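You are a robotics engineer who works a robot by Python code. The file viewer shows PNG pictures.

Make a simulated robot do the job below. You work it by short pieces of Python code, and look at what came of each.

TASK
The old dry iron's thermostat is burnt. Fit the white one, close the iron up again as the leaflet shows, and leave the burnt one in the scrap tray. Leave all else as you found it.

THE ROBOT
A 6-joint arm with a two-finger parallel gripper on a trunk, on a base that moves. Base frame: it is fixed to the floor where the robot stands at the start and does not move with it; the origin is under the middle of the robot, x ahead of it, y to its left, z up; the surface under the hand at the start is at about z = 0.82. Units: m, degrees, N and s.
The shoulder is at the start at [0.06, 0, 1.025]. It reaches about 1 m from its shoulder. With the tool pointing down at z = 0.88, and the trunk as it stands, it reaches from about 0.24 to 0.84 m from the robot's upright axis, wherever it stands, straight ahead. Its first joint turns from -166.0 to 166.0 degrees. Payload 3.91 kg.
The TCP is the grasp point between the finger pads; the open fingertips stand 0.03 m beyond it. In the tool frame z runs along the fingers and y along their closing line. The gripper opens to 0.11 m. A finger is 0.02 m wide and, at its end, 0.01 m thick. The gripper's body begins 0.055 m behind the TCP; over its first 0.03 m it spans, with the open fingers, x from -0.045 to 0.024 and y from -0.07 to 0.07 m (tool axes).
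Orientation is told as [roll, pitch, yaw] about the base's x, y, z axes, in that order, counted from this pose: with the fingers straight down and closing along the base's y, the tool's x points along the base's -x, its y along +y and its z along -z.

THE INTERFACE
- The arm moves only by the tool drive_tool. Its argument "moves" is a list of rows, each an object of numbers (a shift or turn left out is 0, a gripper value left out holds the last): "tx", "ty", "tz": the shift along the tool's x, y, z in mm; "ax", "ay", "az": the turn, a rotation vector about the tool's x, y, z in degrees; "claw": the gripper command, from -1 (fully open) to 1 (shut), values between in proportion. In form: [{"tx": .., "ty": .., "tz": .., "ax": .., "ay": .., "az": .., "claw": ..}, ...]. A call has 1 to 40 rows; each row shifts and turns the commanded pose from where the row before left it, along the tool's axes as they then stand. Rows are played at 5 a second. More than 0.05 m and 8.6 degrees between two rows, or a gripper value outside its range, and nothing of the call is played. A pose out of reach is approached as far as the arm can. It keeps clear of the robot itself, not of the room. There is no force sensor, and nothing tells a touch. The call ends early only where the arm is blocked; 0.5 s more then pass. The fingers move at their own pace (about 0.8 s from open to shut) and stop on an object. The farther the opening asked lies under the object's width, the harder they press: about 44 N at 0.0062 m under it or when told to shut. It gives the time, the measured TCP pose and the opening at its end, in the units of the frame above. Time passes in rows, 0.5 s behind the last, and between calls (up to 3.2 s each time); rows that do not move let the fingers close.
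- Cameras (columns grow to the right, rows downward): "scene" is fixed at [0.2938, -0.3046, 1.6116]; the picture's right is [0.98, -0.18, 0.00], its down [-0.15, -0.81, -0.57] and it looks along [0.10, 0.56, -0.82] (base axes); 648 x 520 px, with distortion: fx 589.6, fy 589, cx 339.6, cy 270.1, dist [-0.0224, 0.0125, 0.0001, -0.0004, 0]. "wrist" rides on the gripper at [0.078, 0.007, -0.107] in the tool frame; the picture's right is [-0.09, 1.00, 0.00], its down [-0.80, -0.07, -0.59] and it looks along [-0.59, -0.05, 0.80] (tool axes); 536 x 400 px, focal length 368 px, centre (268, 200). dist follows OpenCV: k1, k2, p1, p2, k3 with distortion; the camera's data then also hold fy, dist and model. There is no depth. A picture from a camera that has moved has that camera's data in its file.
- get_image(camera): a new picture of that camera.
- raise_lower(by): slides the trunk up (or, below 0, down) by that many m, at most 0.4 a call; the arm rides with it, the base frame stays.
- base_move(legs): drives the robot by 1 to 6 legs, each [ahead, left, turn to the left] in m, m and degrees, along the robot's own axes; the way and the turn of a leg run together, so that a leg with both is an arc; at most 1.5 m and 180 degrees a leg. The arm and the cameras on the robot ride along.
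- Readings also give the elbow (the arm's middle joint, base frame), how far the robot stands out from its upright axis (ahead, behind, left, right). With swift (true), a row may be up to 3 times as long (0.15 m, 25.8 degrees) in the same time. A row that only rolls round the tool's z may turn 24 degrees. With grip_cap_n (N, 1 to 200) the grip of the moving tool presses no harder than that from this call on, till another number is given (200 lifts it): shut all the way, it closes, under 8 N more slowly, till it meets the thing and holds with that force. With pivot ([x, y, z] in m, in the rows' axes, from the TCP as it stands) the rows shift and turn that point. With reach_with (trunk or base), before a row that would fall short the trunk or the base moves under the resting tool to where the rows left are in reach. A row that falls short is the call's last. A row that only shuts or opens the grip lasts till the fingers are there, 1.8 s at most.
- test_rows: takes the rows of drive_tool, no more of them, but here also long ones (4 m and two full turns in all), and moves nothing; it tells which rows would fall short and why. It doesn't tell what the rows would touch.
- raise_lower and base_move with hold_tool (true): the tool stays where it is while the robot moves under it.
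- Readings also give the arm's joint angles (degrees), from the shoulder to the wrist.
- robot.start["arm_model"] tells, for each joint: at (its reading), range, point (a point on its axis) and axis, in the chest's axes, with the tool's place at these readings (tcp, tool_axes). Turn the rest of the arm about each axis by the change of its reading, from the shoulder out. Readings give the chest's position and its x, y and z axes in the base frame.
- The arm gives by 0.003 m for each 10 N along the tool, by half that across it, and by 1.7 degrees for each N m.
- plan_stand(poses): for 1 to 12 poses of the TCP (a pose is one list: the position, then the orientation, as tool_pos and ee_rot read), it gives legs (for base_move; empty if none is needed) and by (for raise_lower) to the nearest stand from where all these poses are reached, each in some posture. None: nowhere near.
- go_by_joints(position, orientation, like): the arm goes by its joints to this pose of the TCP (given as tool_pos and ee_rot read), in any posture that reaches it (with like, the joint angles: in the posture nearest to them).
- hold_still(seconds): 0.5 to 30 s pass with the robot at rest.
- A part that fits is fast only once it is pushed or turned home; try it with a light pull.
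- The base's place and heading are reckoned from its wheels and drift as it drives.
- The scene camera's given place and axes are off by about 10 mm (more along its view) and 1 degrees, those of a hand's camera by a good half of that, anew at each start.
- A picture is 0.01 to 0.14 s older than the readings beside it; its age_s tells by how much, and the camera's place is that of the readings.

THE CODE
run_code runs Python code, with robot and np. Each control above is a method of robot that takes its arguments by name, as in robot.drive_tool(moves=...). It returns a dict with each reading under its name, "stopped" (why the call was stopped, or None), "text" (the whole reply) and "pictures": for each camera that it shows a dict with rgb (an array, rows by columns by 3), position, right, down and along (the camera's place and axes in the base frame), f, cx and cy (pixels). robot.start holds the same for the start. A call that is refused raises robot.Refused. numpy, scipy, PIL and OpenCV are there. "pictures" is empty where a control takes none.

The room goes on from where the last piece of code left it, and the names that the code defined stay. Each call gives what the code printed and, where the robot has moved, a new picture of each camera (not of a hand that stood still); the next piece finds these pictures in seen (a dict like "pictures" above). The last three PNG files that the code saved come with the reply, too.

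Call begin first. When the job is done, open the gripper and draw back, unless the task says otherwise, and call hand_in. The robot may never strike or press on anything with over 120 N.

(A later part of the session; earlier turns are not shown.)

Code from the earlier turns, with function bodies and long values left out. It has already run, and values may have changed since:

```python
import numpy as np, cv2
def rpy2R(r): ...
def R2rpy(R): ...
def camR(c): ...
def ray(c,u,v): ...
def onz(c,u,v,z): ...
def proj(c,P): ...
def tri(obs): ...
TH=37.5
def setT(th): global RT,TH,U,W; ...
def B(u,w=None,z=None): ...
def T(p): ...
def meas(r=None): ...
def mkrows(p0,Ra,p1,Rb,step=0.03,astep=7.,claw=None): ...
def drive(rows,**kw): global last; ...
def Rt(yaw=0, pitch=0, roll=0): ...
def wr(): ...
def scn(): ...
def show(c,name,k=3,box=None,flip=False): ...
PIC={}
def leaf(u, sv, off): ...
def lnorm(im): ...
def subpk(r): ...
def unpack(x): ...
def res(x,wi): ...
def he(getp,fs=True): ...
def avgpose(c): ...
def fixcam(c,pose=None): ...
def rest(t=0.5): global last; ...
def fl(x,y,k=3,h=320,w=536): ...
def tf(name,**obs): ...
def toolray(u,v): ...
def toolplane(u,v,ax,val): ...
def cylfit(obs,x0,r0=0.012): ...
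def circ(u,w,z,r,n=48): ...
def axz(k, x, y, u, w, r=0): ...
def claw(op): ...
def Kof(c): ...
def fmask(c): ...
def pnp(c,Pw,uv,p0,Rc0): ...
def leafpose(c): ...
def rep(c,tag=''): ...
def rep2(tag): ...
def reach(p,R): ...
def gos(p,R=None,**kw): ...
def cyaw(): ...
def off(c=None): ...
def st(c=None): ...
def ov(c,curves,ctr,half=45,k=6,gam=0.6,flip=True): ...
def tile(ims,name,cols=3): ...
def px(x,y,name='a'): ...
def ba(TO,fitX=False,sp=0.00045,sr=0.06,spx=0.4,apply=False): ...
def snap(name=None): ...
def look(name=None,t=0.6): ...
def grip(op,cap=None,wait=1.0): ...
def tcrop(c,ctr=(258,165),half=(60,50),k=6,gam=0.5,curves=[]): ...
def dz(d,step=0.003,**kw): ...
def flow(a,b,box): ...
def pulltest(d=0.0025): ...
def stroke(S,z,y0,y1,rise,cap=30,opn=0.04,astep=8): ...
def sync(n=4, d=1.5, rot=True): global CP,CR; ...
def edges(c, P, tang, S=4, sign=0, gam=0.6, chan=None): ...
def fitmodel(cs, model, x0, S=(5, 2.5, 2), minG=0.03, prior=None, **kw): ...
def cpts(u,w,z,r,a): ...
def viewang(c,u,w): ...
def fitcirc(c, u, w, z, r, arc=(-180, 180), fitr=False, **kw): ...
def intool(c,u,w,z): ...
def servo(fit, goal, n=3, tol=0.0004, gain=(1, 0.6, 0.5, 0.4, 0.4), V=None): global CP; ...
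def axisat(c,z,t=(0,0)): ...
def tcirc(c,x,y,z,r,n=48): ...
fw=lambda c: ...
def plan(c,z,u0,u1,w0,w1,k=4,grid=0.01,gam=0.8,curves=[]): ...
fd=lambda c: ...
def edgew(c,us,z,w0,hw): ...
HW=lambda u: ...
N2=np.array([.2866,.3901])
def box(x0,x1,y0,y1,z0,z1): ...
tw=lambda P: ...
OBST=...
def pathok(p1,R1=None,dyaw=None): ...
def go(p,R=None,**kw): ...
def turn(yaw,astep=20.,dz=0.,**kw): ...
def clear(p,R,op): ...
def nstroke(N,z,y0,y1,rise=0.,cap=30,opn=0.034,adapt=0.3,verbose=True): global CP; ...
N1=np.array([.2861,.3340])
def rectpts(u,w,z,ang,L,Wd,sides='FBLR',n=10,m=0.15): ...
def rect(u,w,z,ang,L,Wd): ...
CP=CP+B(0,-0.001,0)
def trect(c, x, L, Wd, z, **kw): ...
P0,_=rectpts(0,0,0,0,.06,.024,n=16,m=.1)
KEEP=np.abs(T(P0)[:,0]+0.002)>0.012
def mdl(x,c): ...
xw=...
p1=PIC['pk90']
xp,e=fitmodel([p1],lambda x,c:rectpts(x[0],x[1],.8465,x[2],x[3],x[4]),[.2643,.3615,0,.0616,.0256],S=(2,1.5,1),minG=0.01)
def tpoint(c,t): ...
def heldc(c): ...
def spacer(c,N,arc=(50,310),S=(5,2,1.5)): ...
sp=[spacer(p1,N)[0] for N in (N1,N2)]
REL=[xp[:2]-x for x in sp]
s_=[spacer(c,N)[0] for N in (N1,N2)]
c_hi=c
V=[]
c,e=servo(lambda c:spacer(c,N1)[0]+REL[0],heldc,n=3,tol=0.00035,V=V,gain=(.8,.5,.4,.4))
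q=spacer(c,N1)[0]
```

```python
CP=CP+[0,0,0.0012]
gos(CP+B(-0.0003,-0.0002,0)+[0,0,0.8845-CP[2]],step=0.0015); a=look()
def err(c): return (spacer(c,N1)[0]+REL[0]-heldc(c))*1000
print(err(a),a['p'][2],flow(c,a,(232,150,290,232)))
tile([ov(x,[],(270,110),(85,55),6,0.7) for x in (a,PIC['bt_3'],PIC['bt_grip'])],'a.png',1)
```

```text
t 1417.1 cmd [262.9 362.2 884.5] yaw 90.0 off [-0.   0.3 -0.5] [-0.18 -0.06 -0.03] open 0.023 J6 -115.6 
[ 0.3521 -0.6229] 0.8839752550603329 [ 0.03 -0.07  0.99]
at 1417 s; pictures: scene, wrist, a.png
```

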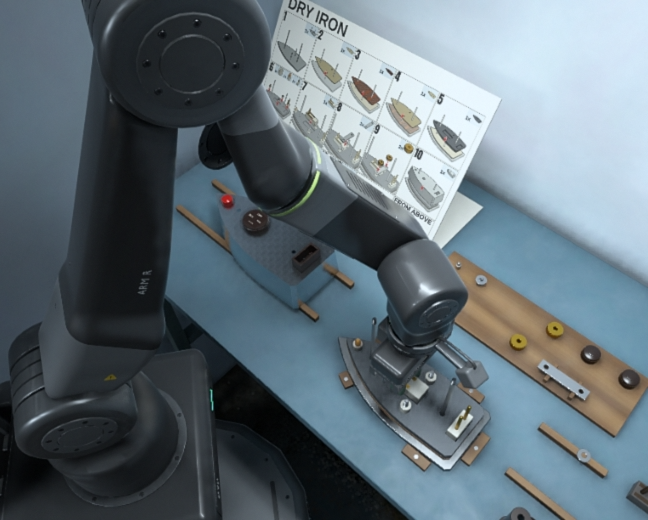

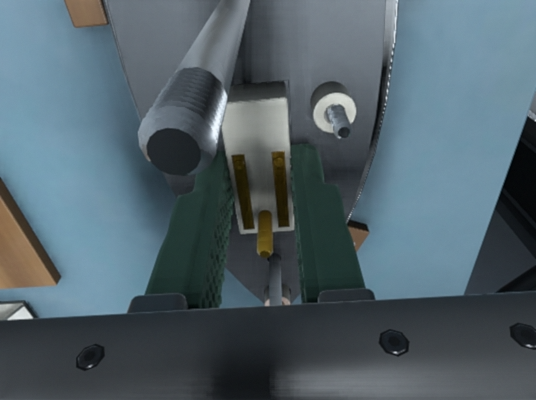

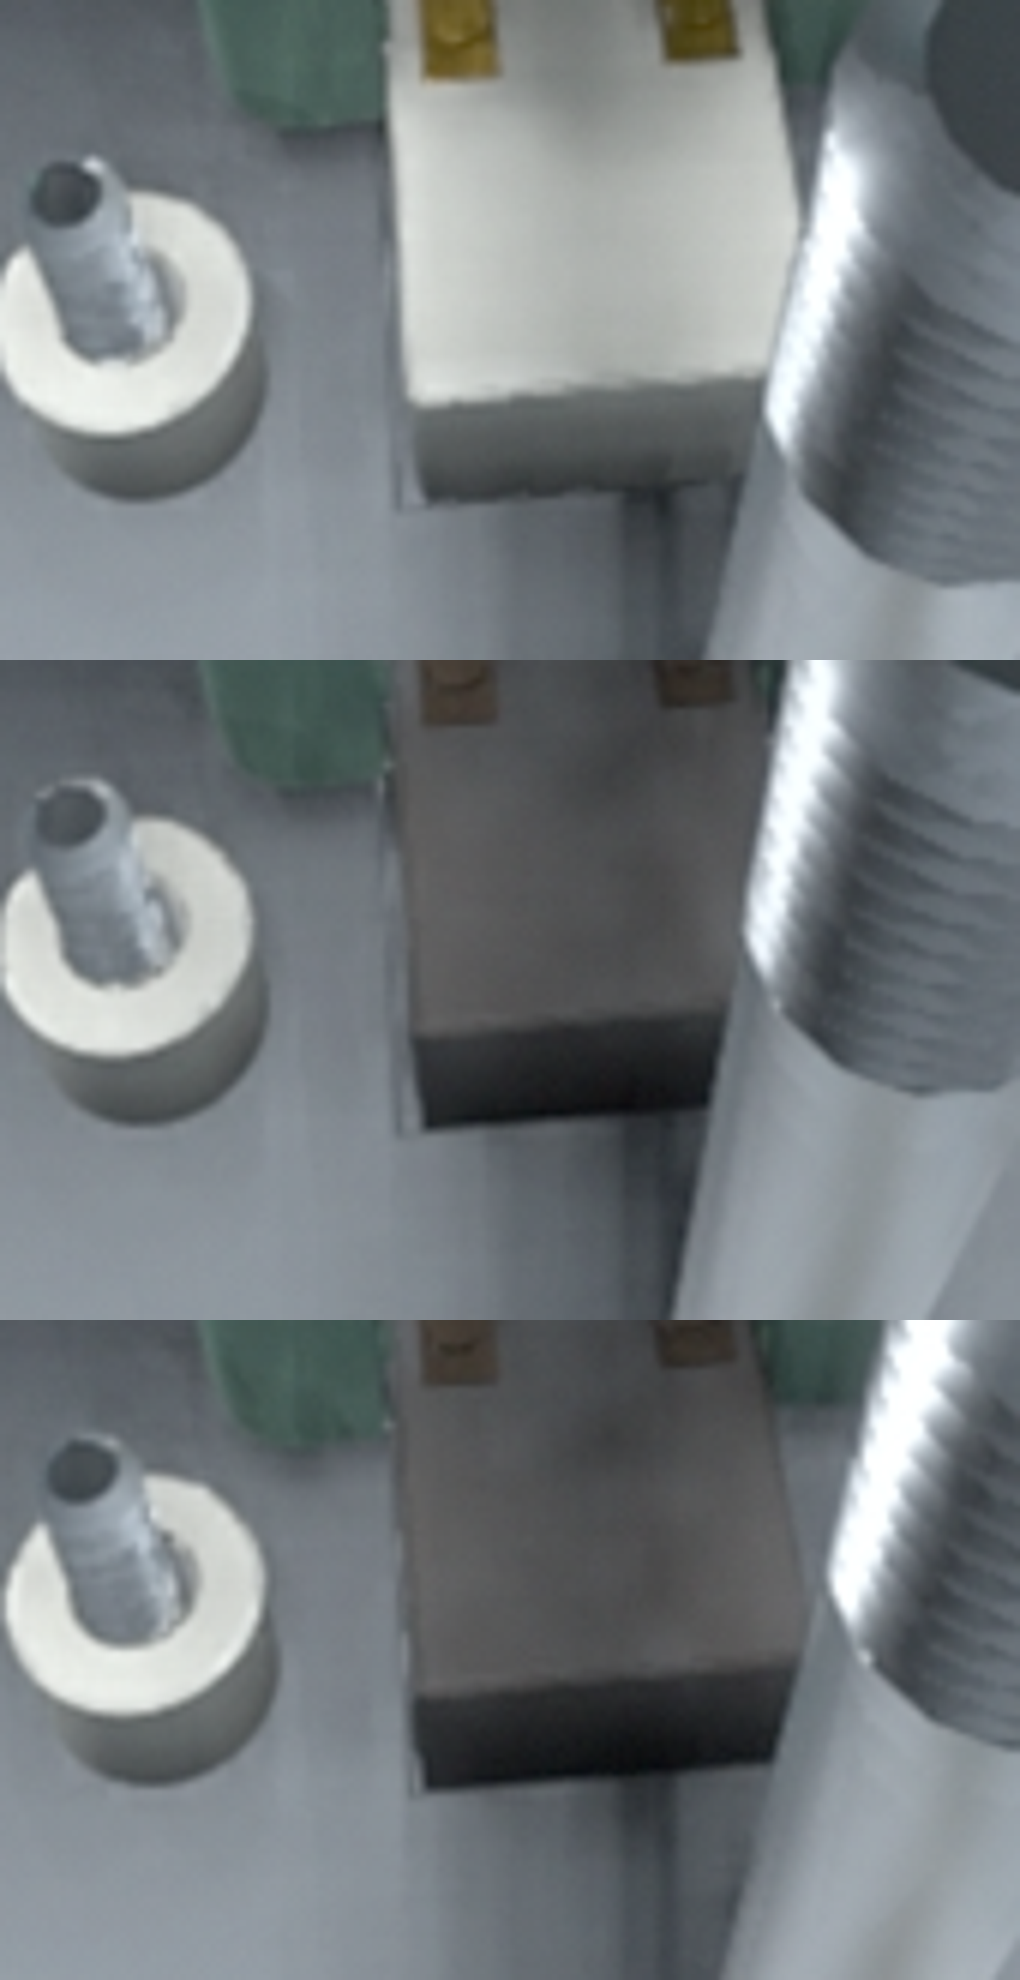

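```python
gos(CP+B(0,-0.0004,0)+[0,0,0.8803-CP[2]],step=0.001); b=look(); print(err(b),b['p'][2],flow(c,b,(232,150,290,232)))
dz(0.001); grip(0.036,20,1.2); d=look(); OBST['spindle']=((.2441,.3623),.859,.882,.003)
gos(np.r_[CP[:2],0.92],step=0.004); t3=look('wt90'); gos(np.r_[CP[:2],1.0],step=0.015); turn(0); gos(B(0.265,0.345,1.0)); t4=look('wt0')
tile([plan(PIC['bt0'],.860,.225,.31,.32,.405,8,0.005,0.6),plan(PIC['bt90'],.860,.225,.31,.32,.405,8,0.005,0.6),plan(t4,.860,.225,.31,.32,.405,8,0.005,0.9),plan(t3,.860,.225,.31,.32,.405,8,0.005,0.9)],'a.png',2)
```

```text
t 1418.9 cmd [262.9 361.8 880.3] yaw 90.0 off [-1.7  0.6  1.2] [ 0.01 -0.22 -0.05] open 0.023 J6 -115.4 
[ 1.1307 -0.3064] 0.8814877013575567 [-0.02 -0.02  0.99]
t 1422.1 cmd [262.9 361.8 881.3] yaw 90.0 off [-2.3 -0.   0.6] [-0.01 -0.22 -0.08] open 0.0362 J6 -115.3 
t 1425.2 cmd [262.9 361.8 920. ] yaw 90.0 off [-1.4 -0.   0.8] [ 0.02 -0.17 -0.03] open 0.0362 J6 -115.6 
t 1429.9 cmd [ 265.  345. 1000.] yaw -0.0 off [-0.8  0.8 -2.3] [0.1  0.22 0.06] open 0.0362 J6 -27.7
at 1430 s; pictures: scene, wrist, a.png
```

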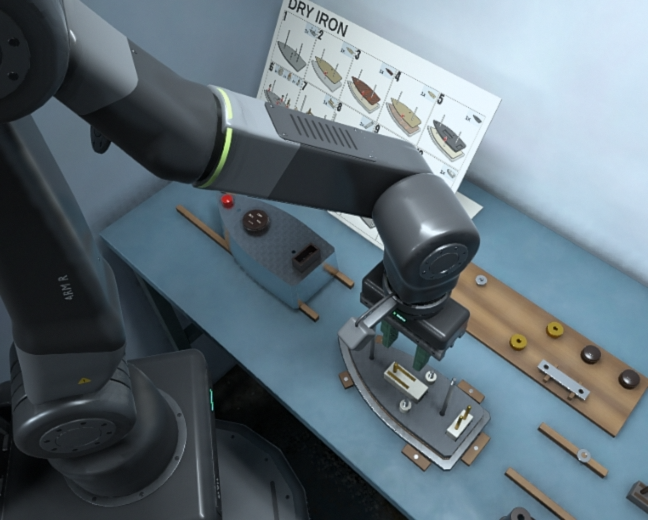

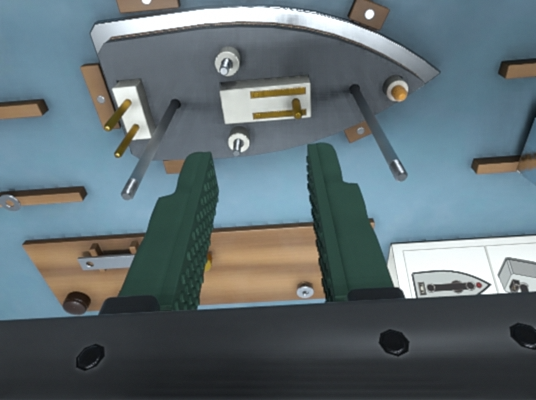

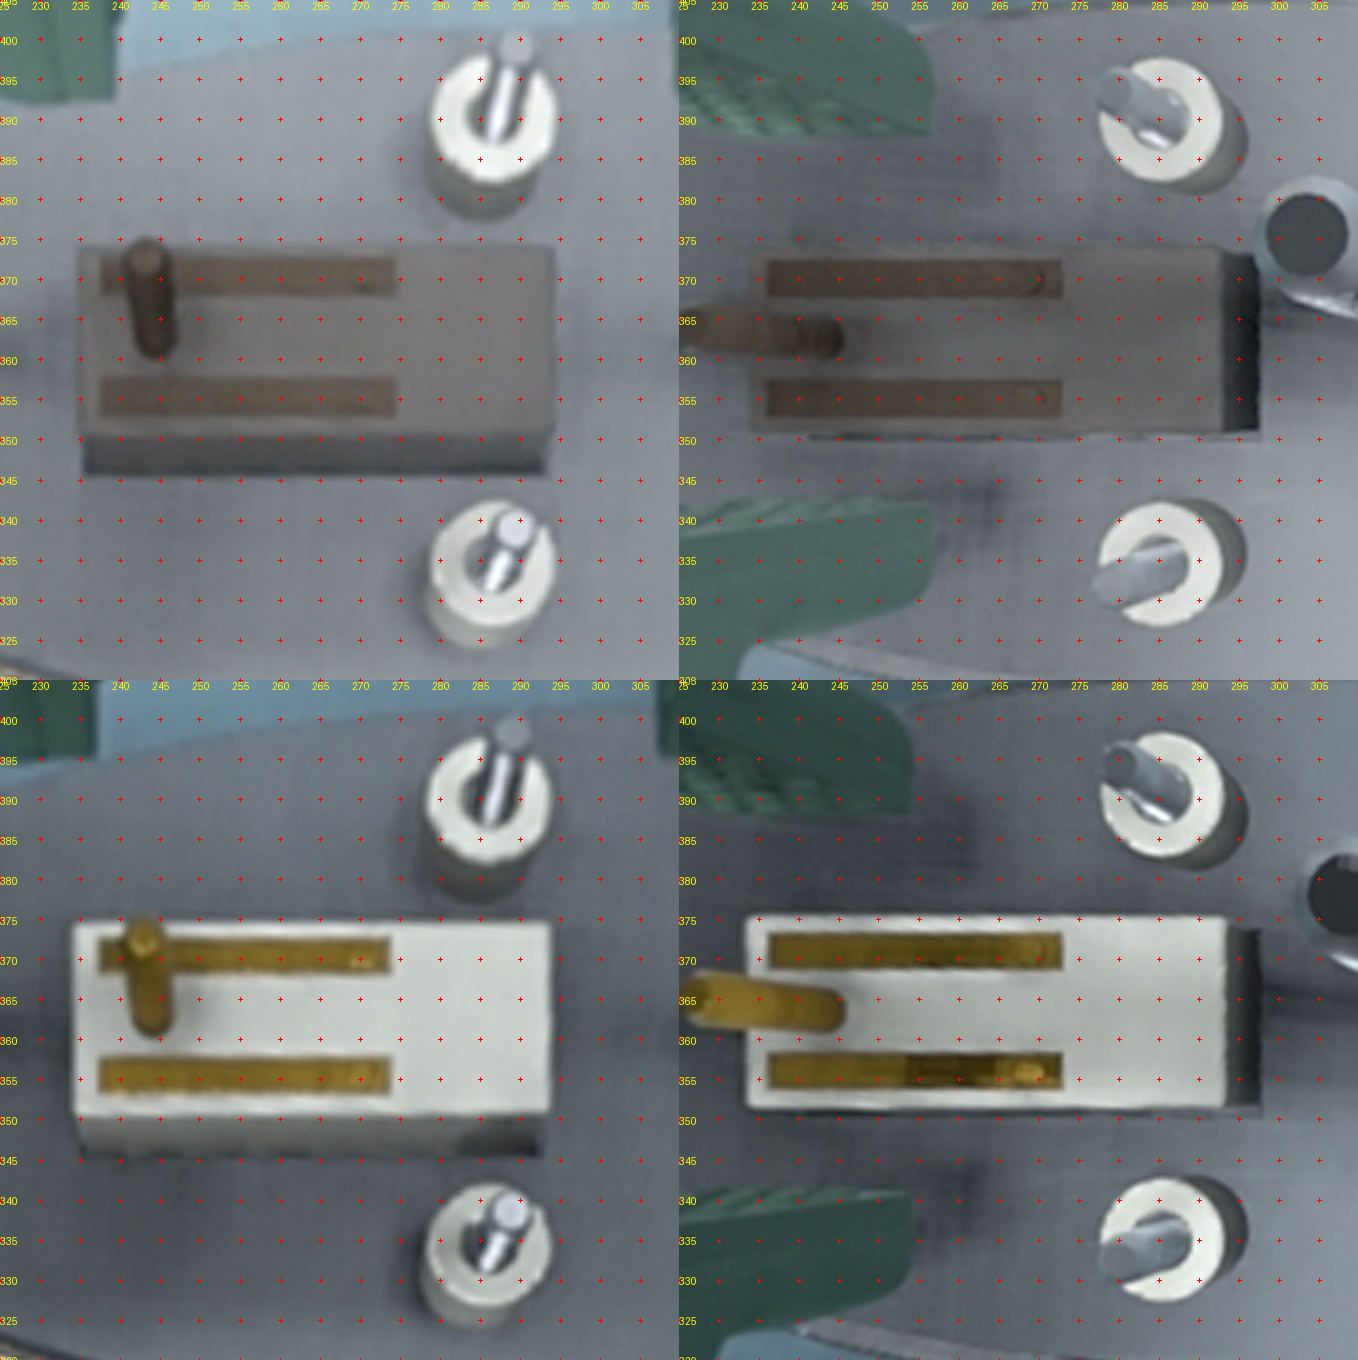

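```python
gos(B(0.40,0.48,1.0)); grip(0.087,15,1.0); gos(B(0.425,0.5195,0.90),step=0.015); gos(B(0.425,0.5195,0.885),step=0.004); sync(3); gos(B(0.425,0.5195,0.878),Rt(0),step=0.003)
def fstrap(c):
    x,e=fitmodel([c],lambda x,c:rectpts(x[0],x[1],.8403,x[2],.076,.016,n=14),[.425,.5197,0],S=(5,2,1.5)); fstrap.x=x; return x[:2]
c,e=servo(fstrap,lambda c:axisat(c,.84),n=2,tol=0.0005); x=fstrap.x; print(x[:2]*1000,np.degrees(x[2]),R2rpy(c['R'])[2]-TH)
ims=[ov(c,[rect(x[0],x[1],.8403,x[2],.076,.016)],(262,155),(130,45),5,0.8)]
gos(np.r_[CP[:2],0.8660],step=0.002); look(); print(grip(0,15,1.5)); a=look('strap_g2'); dz(0.025,step=0.004); b=look('strap_up2')
ims+=[ov(y,[],(262,165),(130,45),5,0.8) for y in (b,PIC['strap_ribs'])]; tile(ims,'a.png',1); print(flow(PIC['strap_ribs'],b,(180,160,345,195)))
```

```text
sync [-0.8  0.2 -1.8] sd [1.  0.2 0.6] [-0.05  0.24  0.04]
  err [0.62 1.04] z 879.1
  err [-0.53 -0.24] z 879.9
  err [-0.47  0.41] z 879.6
[424.8282 520.4306] 0.3709388271807253 -0.0004945124446393834
t 1447.5 cmd [425.3 520.4 866. ] yaw -0.0 off [-0.5  1.2  1.9] [ 0.22 -0.02  0.03] open 0.0867 J6 -33.4 
0.0756
t 1451.0 cmd [425.3 520.4 866. ] yaw -0.0 off [-0.1  0.4  2.7] [-0.03  0.06  0.09] open 0.0756 J6 -33.3 
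t 1453.3 cmd [425.3 520.4 891. ] yaw -0.0 off [-1.8  0.1  1. ] [-0.01  0.22  0.04] open 0.0756 J6 -33.3 
[ 0.01 -4.67  0.96]
at 1453 s; pictures: scene, wrist, a.png
```

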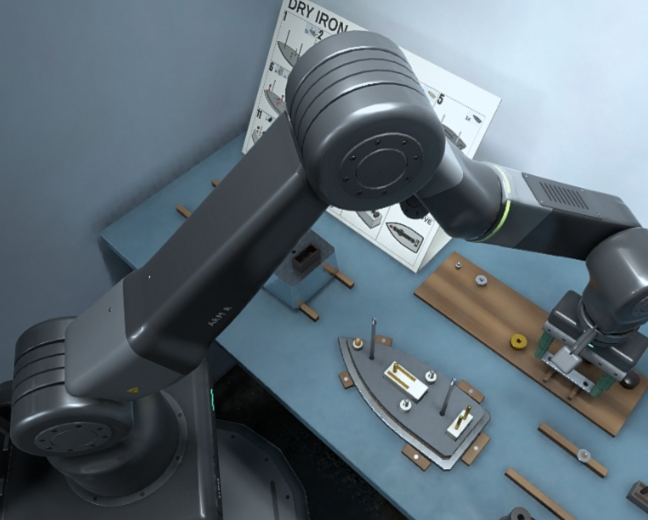

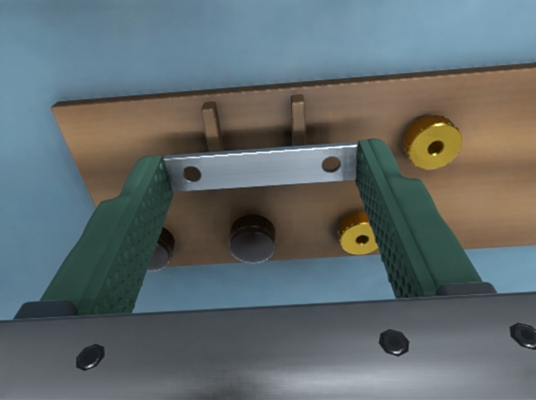

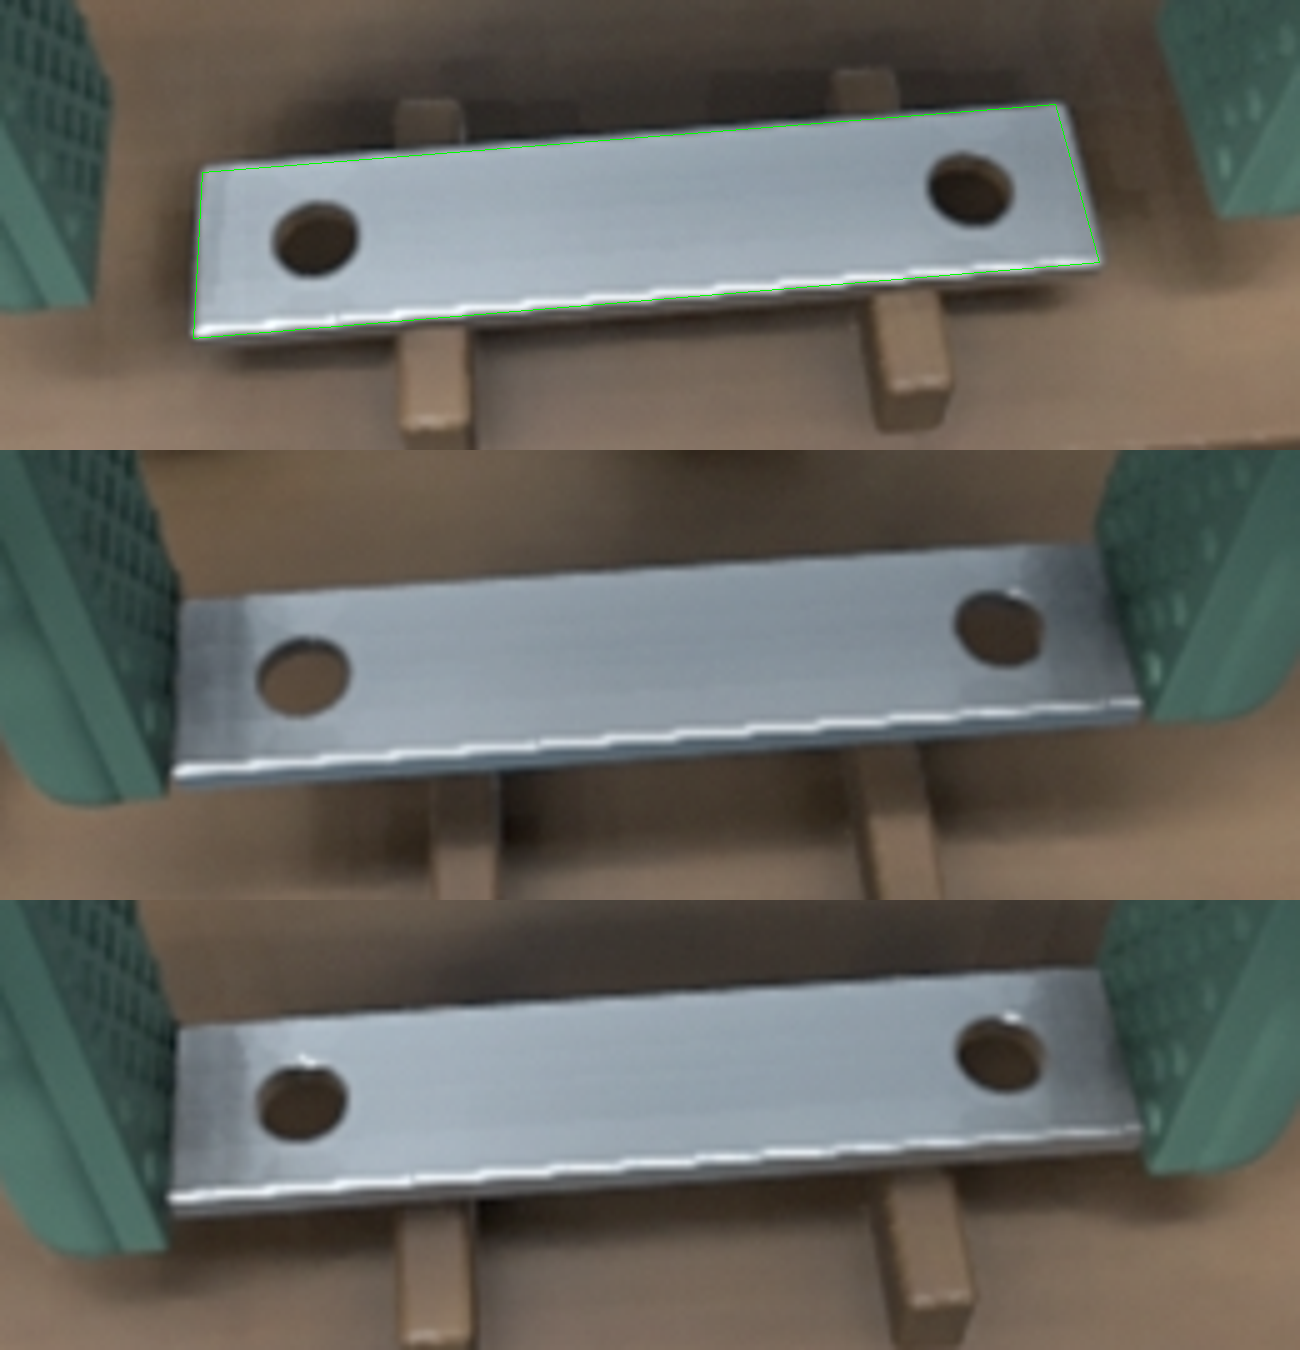

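```python
CP=CP+B(-0.0005,0.0005,0.0012)
gos(np.r_[CP[:2],0.8680],step=0.002); look(); grip(0.085,15,1.0); gos(np.r_[CP[:2],0.8648],step=0.0015); look(); print(grip(0,15,1.5)); a=look('strap_g2'); dz(0.025,step=0.004); b=look('strap_up2')
zs=a['p'][2]-0.8403
def holes(c,x):
    a_=np.radians(np.arange(0,360,12.)); P=[];Tn=[]
    for sg in (1,-1):
        ctr=np.array([x[0]-sg*0.028*np.sin(x[2]),x[1]+sg*0.028*np.cos(x[2])])
        # seen through the hole: near half is the top rim, far half the bottom rim
        zz=np.where(np.cos(a_)>0,zs,zs+0.002)
        P.append(np.c_[ctr[0]+.0038*np.cos(a_),ctr[1]+.0038*np.sin(a_),zz]); Tn.append(np.c_[-np.sin(a_),np.cos(a_),0*a_])
    return c['p']+np.vstack(P)@c['R'].T,np.vstack(Tn)@c['R'].T
def smdl(x,c): return trect(c,x,.016,.076,zs,sides='FB',n=20)
xs,e=fitmodel([b],smdl,[0,0,0],S=(6,2,1.5),prior=np.array([1,1e-5,1])); print(zs,xs[:2]*1000,np.degrees(xs[2]),e)
hc=lambda c,sg: tcirc(c,xs[0]-sg*0.028*np.sin(xs[2]),sg*.028-0.0003,zs,.0038)
tile([ov(b,[hc(b,1),hc(b,-1),b['p']+T(rect(xs[0],-.0003,zs,xs[2],.016,.076))@b['R'].T],(262,170),(130,45),6,0.8)],'a.png',1)
```

```text
t 1456.9 cmd [424.8 520.9 868. ] yaw -0.0 off [ 0.8 -0.5  0.7] [-0.    0.02  0.05] open 0.0756 J6 -33.3 
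t 1460.3 cmd [424.8 520.9 864.8] yaw -0.0 off [ 0.1 -1.5  0.3] [-0.09  0.06  0.06] open 0.0847 J6 -33.4 
0.0758
t 1463.6 cmd [424.8 520.9 864.8] yaw -0.0 off [ 0.6 -1.2 -0.3] [ 0.09 -0.19  0.1 ] open 0.0758 J6 -33.2 
t 1465.9 cmd [424.8 520.9 889.8] yaw -0.0 off [-1.2 -1.4 -0.5] [ 0.07 -0.16  0.06] open 0.0758 J6 -33.2 
0.02415782883544515 [ 0.667 -0.   ] -0.05901355210276316 (43, 0.23)
at 1466 s; pictures: scene, wrist, a.png
```

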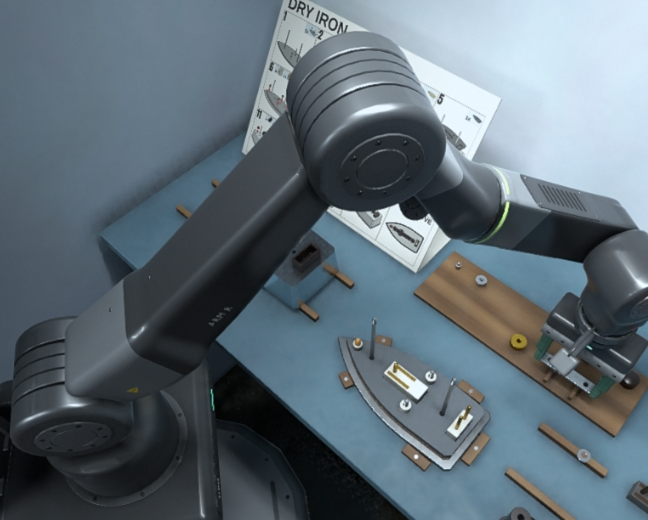

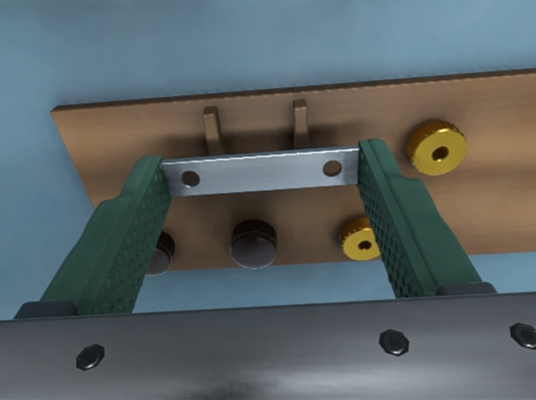

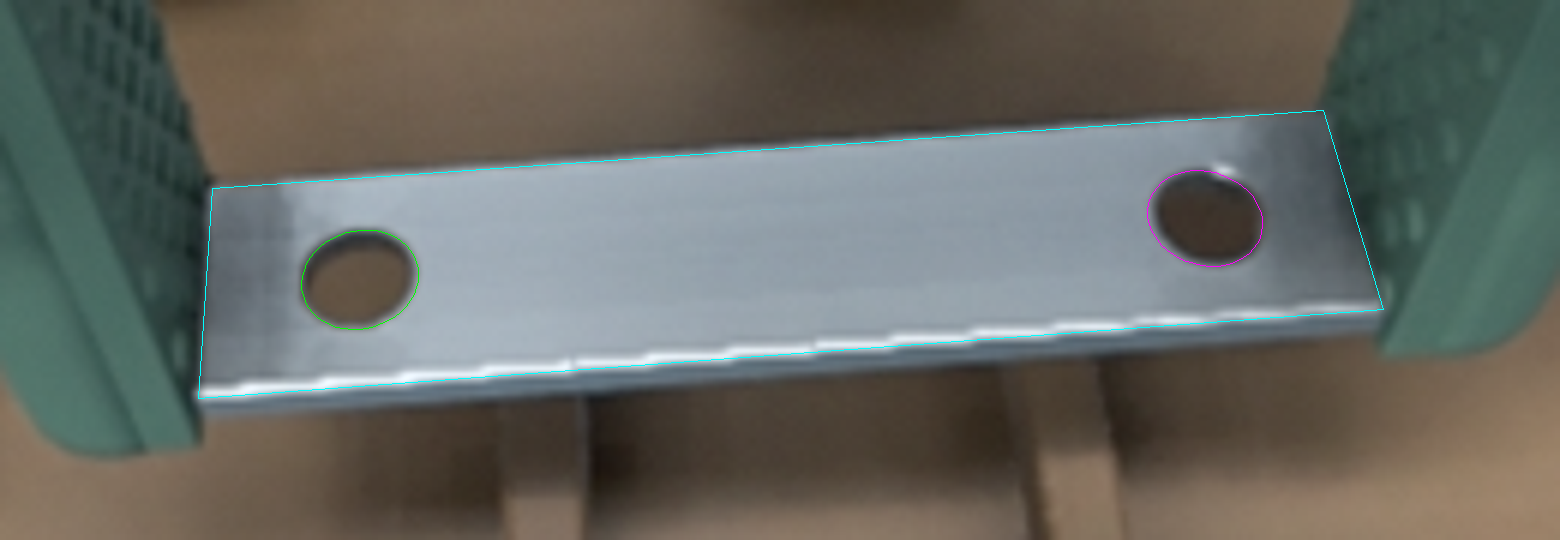

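```python
gos(np.r_[CP[:2],1.0],step=0.015); turn(90,astep=15); gos(B(0.2857,0.3622,1.0),step=0.02); gos(B(0.2857,0.3622,0.94),step=0.01); gos(B(0.2857,0.3622,0.928),step=0.004); sync(3); gos(B(0.2857,0.3622,0.922),Rt(90),step=0.003)
def fsp(c,arc=(95,265)):
    fsp.s=[spacer(c,N,arc=arc)[0] for N in (N1,N2)]; return (fsp.s[0]+fsp.s[1])/2
heldS=lambda c:tpoint(c,[0.0005,-0.0003,0.027])[:2]
c,e=servo(fsp,heldS,n=2,tol=0.0005,gain=(.7,.5,.4)); s_=fsp.s; print(np.array(s_)*1000,'ang',-np.degrees(np.arctan2(*(s_[1]-s_[0]))),R2rpy(c['R'])[2]-TH-90)
ims=[ov(c,[circ(*s_[0],.86,.0077),circ(*s_[1],.86,.0077)],(262,150),(130,50),5,0.8)]
gos(np.r_[CP[:2],0.9045],step=0.003); c=look(); q=fsp(c,(120,240)); s_=fsp.s; print((q-heldS(c))*1000)
ims.append(ov(c,[circ(*s_[0],.86,.0077),circ(*s_[1],.86,.0077)],(262,160),(130,50),5,0.8)); tile(ims,'a.png',1)
```

```text
sync [ 0.9 -0.5  0.2] sd [0.6 1.  0.6] [-0.2   0.1  -0.27]
  err [ 0.19 -1.45] z 922.7
  err [ 0.72 -0.1 ] z 921.8
  err [-0.09 -0.07] z 921.7
[[285.7245 335.0421]
 [285.8684 390.6878]] ang -0.14819308646658055 0.2197392052454603
t 1484.5 cmd [286.2 361.1 904.5] yaw 90.0 off [-0.2  0.2 -0.1] [ 0.11 -0.25  0.16] open 0.0758 J6 -119.1 
[-0.295  0.949]
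at 1485 s; pictures: scene, wrist, a.png
```

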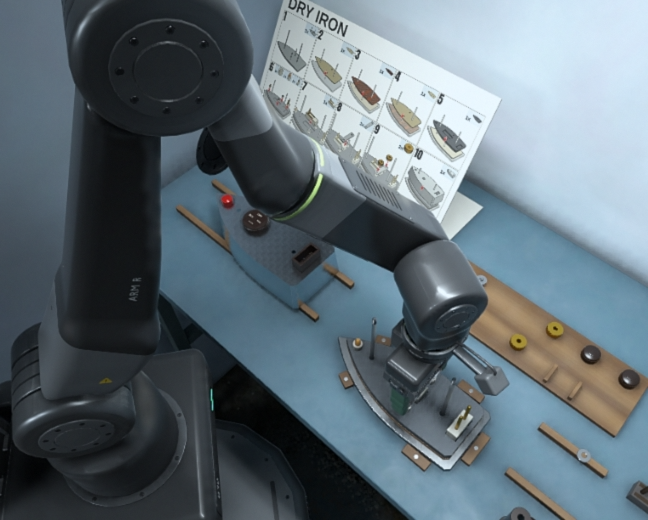

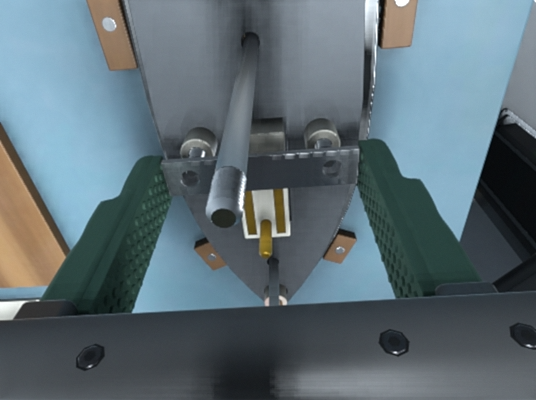

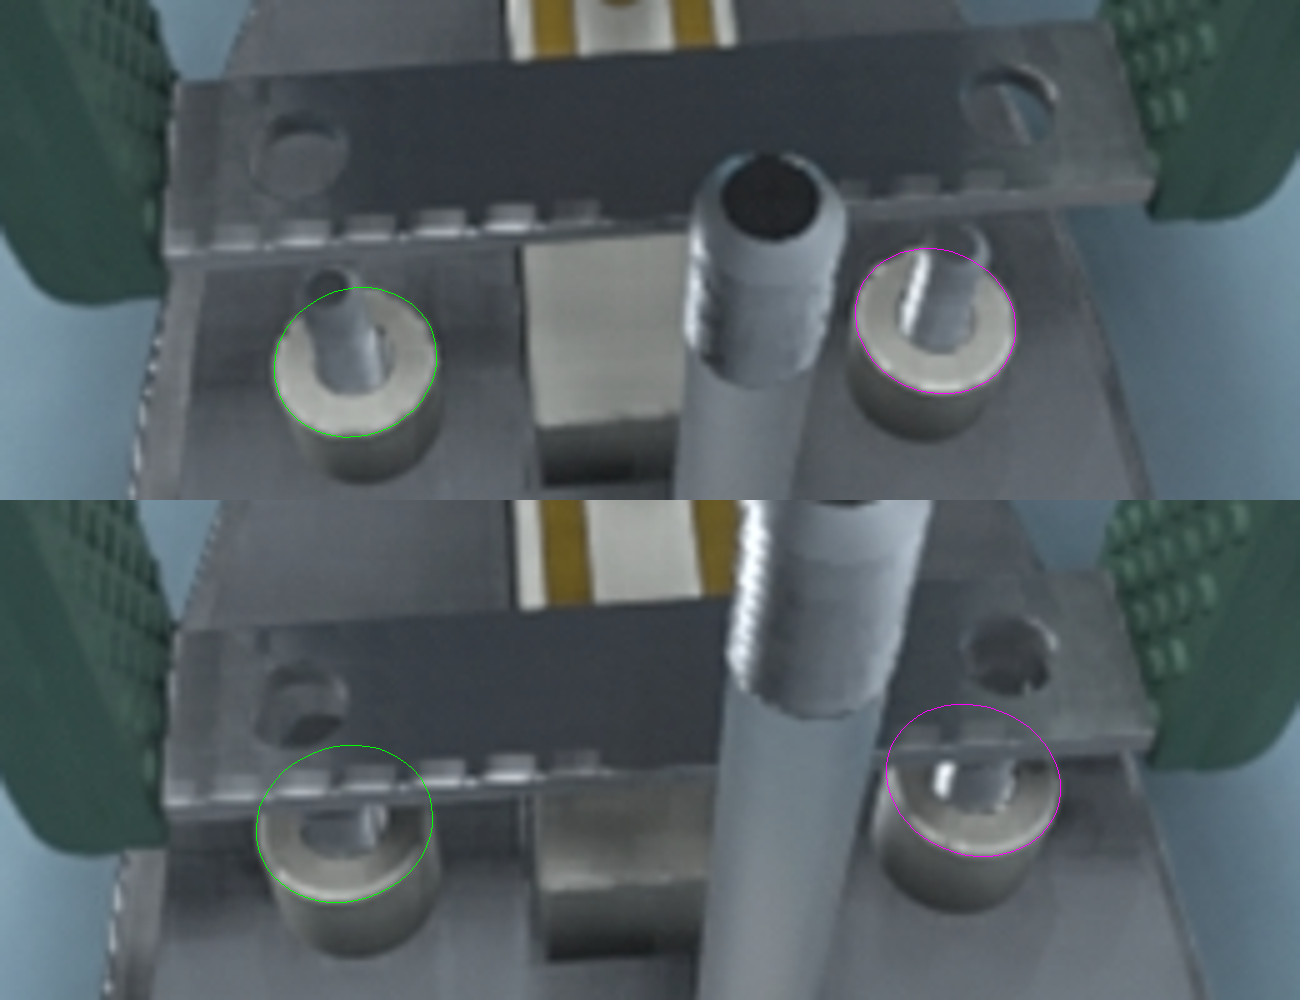

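```python
a=c; gos(CP+B(-0.0002,0.0006,0)+[0,0,0.8985-CP[2]],step=0.0015); c=look(); print(flow(a,c,(262,158,322,188))); V=[c]
assert off(c)[0][2]<1.8
gos(np.r_[CP[:2],0.891],step=0.0015); c=look(); V.append(c); assert off(c)[0][2]<1.8
gos(np.r_[CP[:2],0.886],step=0.0015); c=look(); V.append(c); print(flow(a,c,(262,158,322,188)))
tile([ov(x,[],(262,165),(130,42),5,0.7) for x in V],'a.png',1)
```

```text
t 1486.4 cmd [286.  361.7 898.5] yaw 90.0 off [-0.1 -0.1 -0.9] [ 0.08 -0.28  0.21] open 0.0758 J6 -119.0 
[ 0.13 -0.21  0.92]
t 1488.4 cmd [286.  361.7 891. ] yaw 90.0 off [ 0.9 -0.5  0.1] [ 0.14 -0.21  0.21] open 0.0758 J6 -119.1 
t 1490.2 cmd [286.  361.7 886. ] yaw 90.0 off [-0.8 -0.3 -0.5] [-0.02 -0.28  0.25] open 0.0758 J6 -118.9 
[-0.06 -0.26  0.71]
at 1490 s; pictures: scene, wrist, a.png
```

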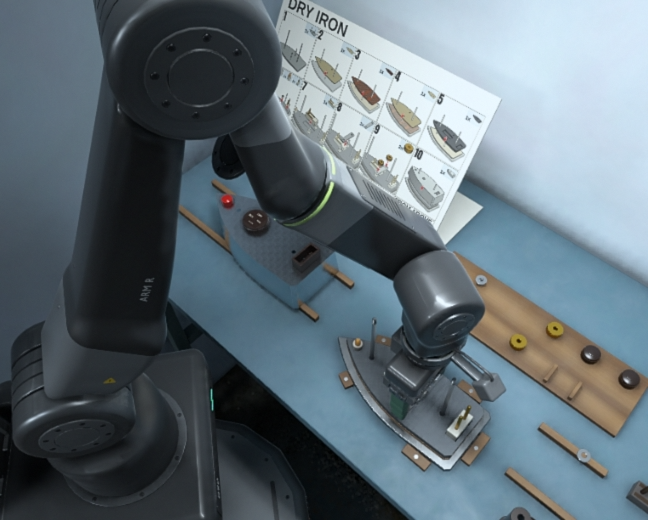

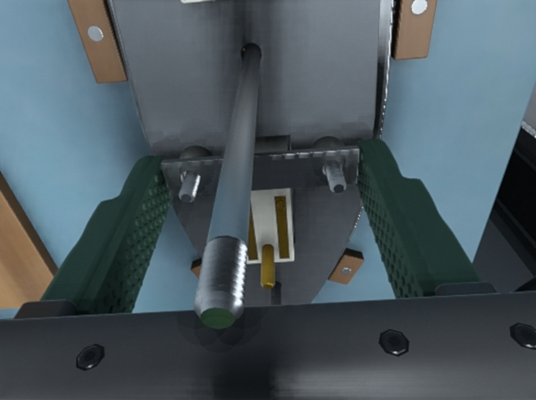

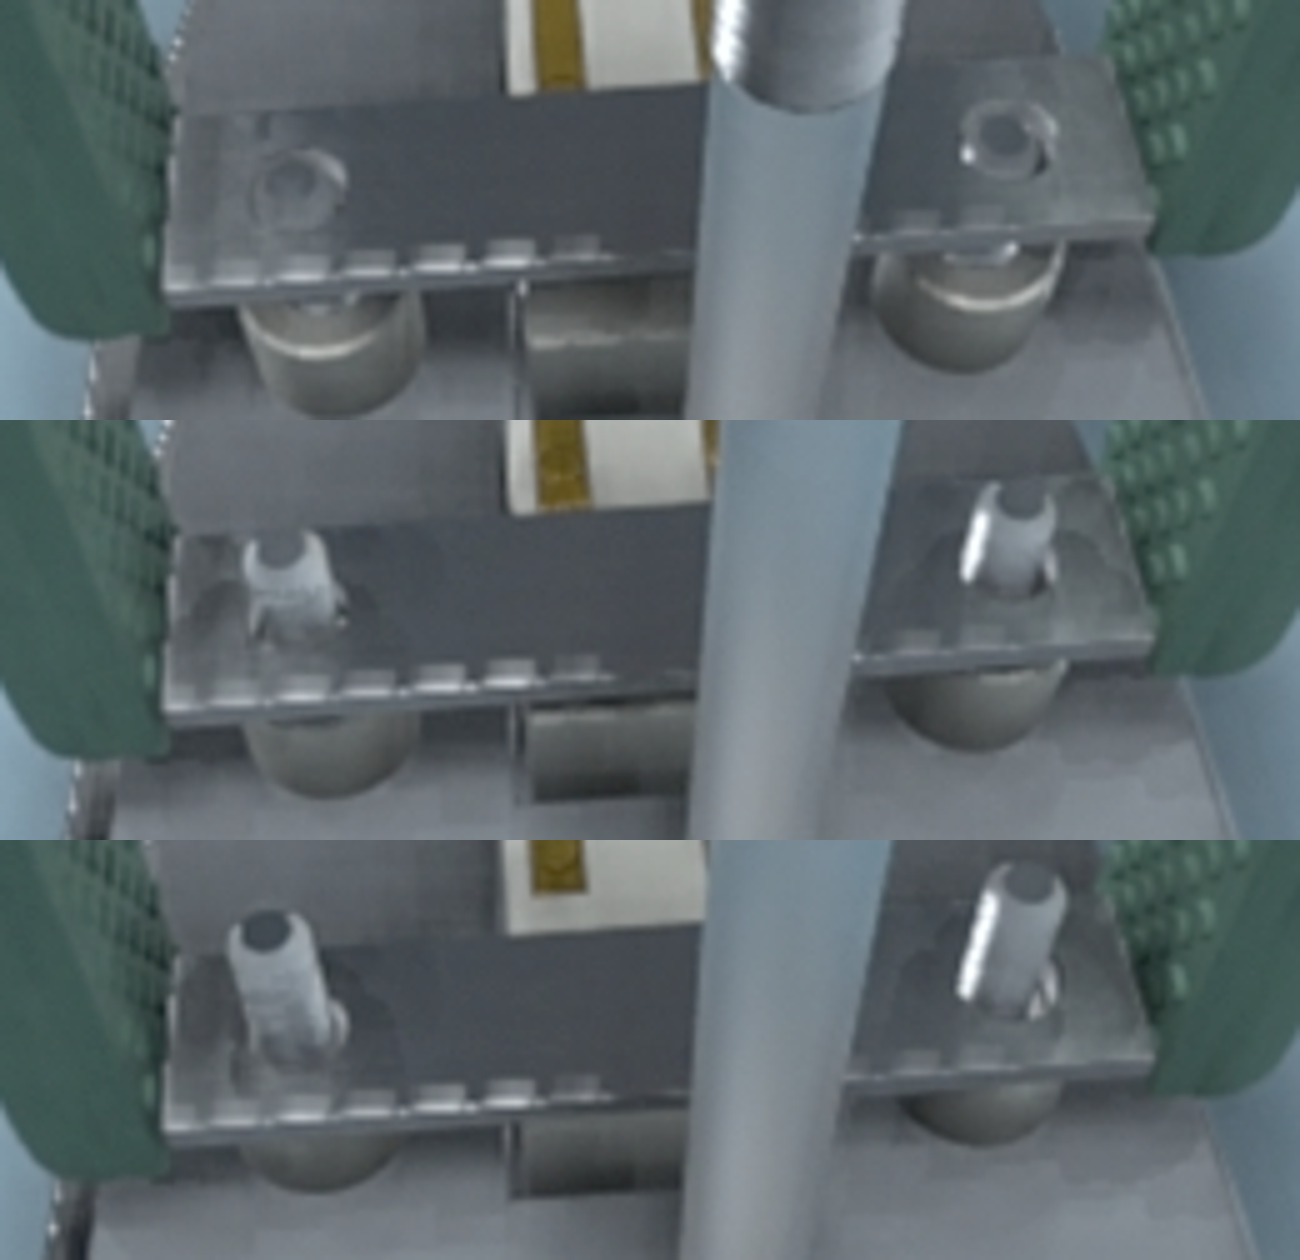

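```python
dz(-0.0008); grip(0.087,15,1.2); c=look('strap_set'); ims=[ov(c,[],(262,165),(130,42),5,0.7)]
gos(np.r_[CP[:2],0.915],step=0.004); c=look('strap_set2'); ims+=[ov(c,[],(262,140),(130,42),5,0.7),ov(PIC['strap90'],[],(262,140),(130,42),5,0.7)]; tile(ims,'b.png',1)
gos(np.r_[CP[:2],1.0],step=0.015); grip(0.034,30,0.6)
def picknut(p,ztop,zt,r=0.0115,yaw=0,cap=30,arc=(-80,80)):
    global CP
    gos(B(*p,0.96),step=0.025); turn(yaw); gos(B(*p,zt+0.03),step=0.015); gos(B(*p,zt+0.02),step=0.004); sync(3); gos(B(*p,zt+0.014),Rt(yaw),step=0.003)
    f=lambda c:fitcirc(c,*p,ztop,r,arc=arc,S=(5,2,1.5))[0]
    c,e=servo(f,lambda c:axisat(c,ztop),n=2,tol=0.0006,gain=(.7,.5,.4)); x=f(c); im=ov(c,[circ(*x,ztop,r)],(260,160),(48,50),5,0.8)
    CP=CP+[0,0,0.5*(c['p'][2]-CP[2])]
    gos(np.r_[CP[:2],zt],step=0.002); c=look()
    if abs(c['p'][2]-zt)>0.001: dz(0.002); dz(-0.002-0.7*(c['p'][2]-zt)); c=look()
    print('grip',grip(0,cap,1.3)); a=look(); dz(0.025,step=0.004); b=look()
    return im,a,b
gos(B(0.35,0.50,1.0))
im,a,b=picknut((.3753,.5853),0.840,0.8615); zn=a['p'][2]-0.840
def tfit(c,z,r,arc=(-80,80),x0=(0,0),S=(5,2,1.5)):
    a_=np.radians(180+np.arange(*arc,5.))
    def m(x,c): return c['p']+np.c_[x[0]+r*np.cos(a_),x[1]+r*np.sin(a_),np.full(len(a_),z)]@c['R'].T,np.c_[-np.sin(a_),np.cos(a_),0*a_]@c['R'].T
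    return fitmodel([c],m,x0,S=S)
xn,e=tfit(b,zn,0.0115,(-60,60)); print(zn,xn*1000,e)
tile([im,ov(b,[tcirc(b,*xn,zn,.0115),tcirc(b,*xn,zn,.0036)],(260,170),(48,50),5,0.8)],'a.png')
```

```text
t 1493.2 cmd [286.  361.7 885.2] yaw 90.0 off [ 1.   0.7 -0.4] [-0.12 -0.22  0.18] open 0.0864 J6 -118.9 
t 1495.8 cmd [286.  361.7 915. ] yaw 90.0 off [ 0.2  0.9 -1.6] [-0.13 -0.2   0.23] open 0.0864 J6 -118.9 
  sync [-1.2  1.8  0.8] sd [0.2 0.2 0.4] [ 0.19  0.08 -0.12]
  err [0.11 1.53] z 875.3
  err [-0.72  0.06] z 875.2
  err [-0.48  0.58] z 875.6
t 1518.0 cmd [375.  586.4 861.5] yaw -0.0 off [ 0.2 -2.  -2.3] [ 0.19  0.07 -0.08] open 0.034 J6 -26.5 
t 1519.4 cmd [375.  586.4 863.1] yaw -0.0 off [ 1.  -0.7 -1.3] [ 0.2   0.1  -0.15] open 0.034 J6 -26.5 
grip 0.0221
t 1522.3 cmd [375.  586.4 863.1] yaw -0.0 off [ 1.  -2.6 -1.1] [-0.12 -0.06 -0.05] open 0.0221 J6 -26.3 
t 1524.6 cmd [375.  586.4 888.1] yaw -0.0 off [ 0.8 -0.9 -0.3] [-0.1  -0.04 -0.05] open 0.0221 J6 -26.3 
0.021996193528955543 [-1.1795 -0.4369] (24, 0.22)
at 1525 s; pictures: scene, wrist, b.png, a.png
```

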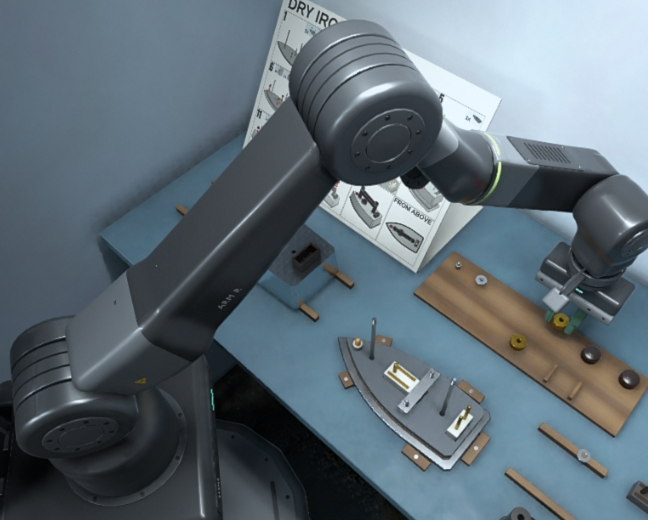

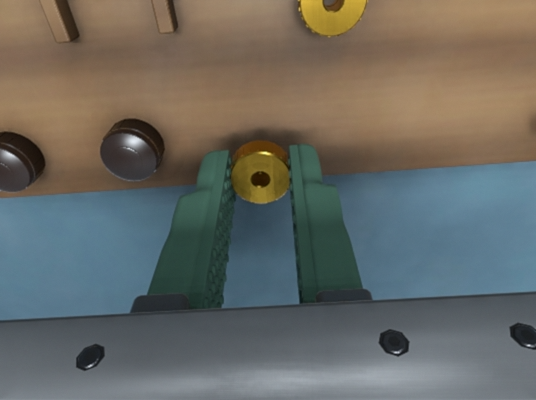

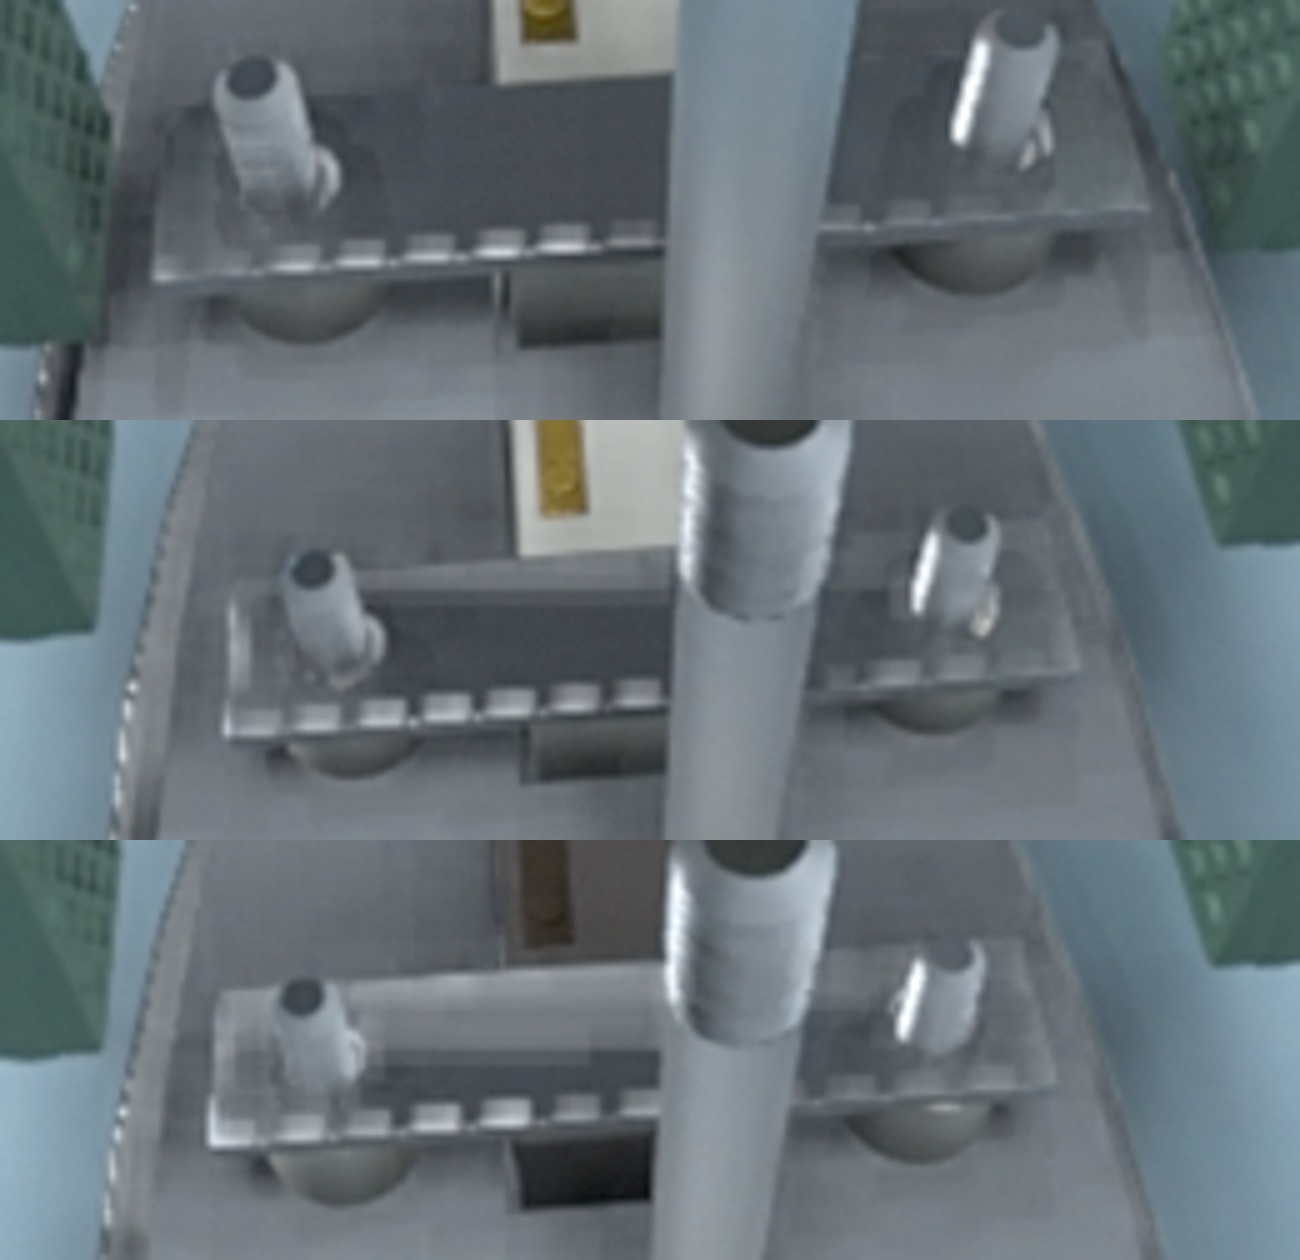

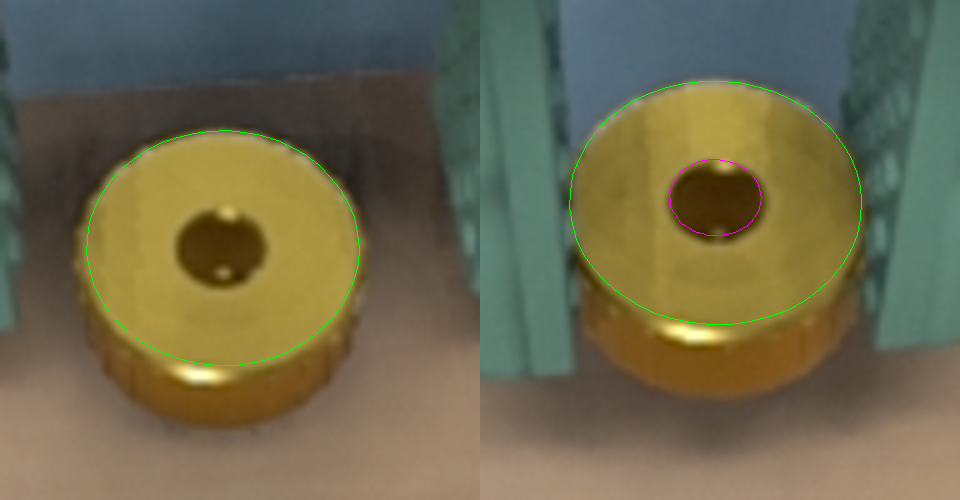

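```python
xn=np.array([-0.0008,-0.0004])
gos(np.r_[CP[:2],1.0],step=0.015); turn(102); gos(B(0.2866,0.3905,1.0),step=0.025); gos(B(0.2866,0.3905,0.96),step=0.01); gos(B(0.2866,0.3905,0.952),step=0.004); sync(3); gos(B(0.2866,0.3905,0.945),Rt(102),step=0.003); c=look()
def stip(c,N,z=0.8755,S=(4,2,1.5)): return fitcirc(c,*N,z,0.0019,S=S,sign=-1,minG=0.02)
t=[stip(c,N) for N in (np.array([.2858,.3345]),np.array([.2860,.3905]))]; print(t,tpoint(c,[*xn,.0335]))
tile([ov(c,[circ(*t[0][0],.8755,.0019),circ(*t[1][0],.8755,.0019)],(315,135),(90,55),8,0.8)],'a.png'); chi=c
```

```text
sync [ 2.1 -2.7 -1.3] sd [0.8 0.2 0.3] [ 0.03 -0.1   0.26]
t 1537.5 cmd [286.6 390.5 945. ] yaw 102.0 off [-1.   2.   0.5] [-0.01 -0.07  0.21] open 0.0221 J6 -129.2 
[(array([0.2871, 0.3329]), (49, 0.13)), (array([0.2884, 0.3902]), (52, 0.42))] [0.2848 0.3927 0.912 ]
at 1538 s; pictures: scene, wrist, a.png
```

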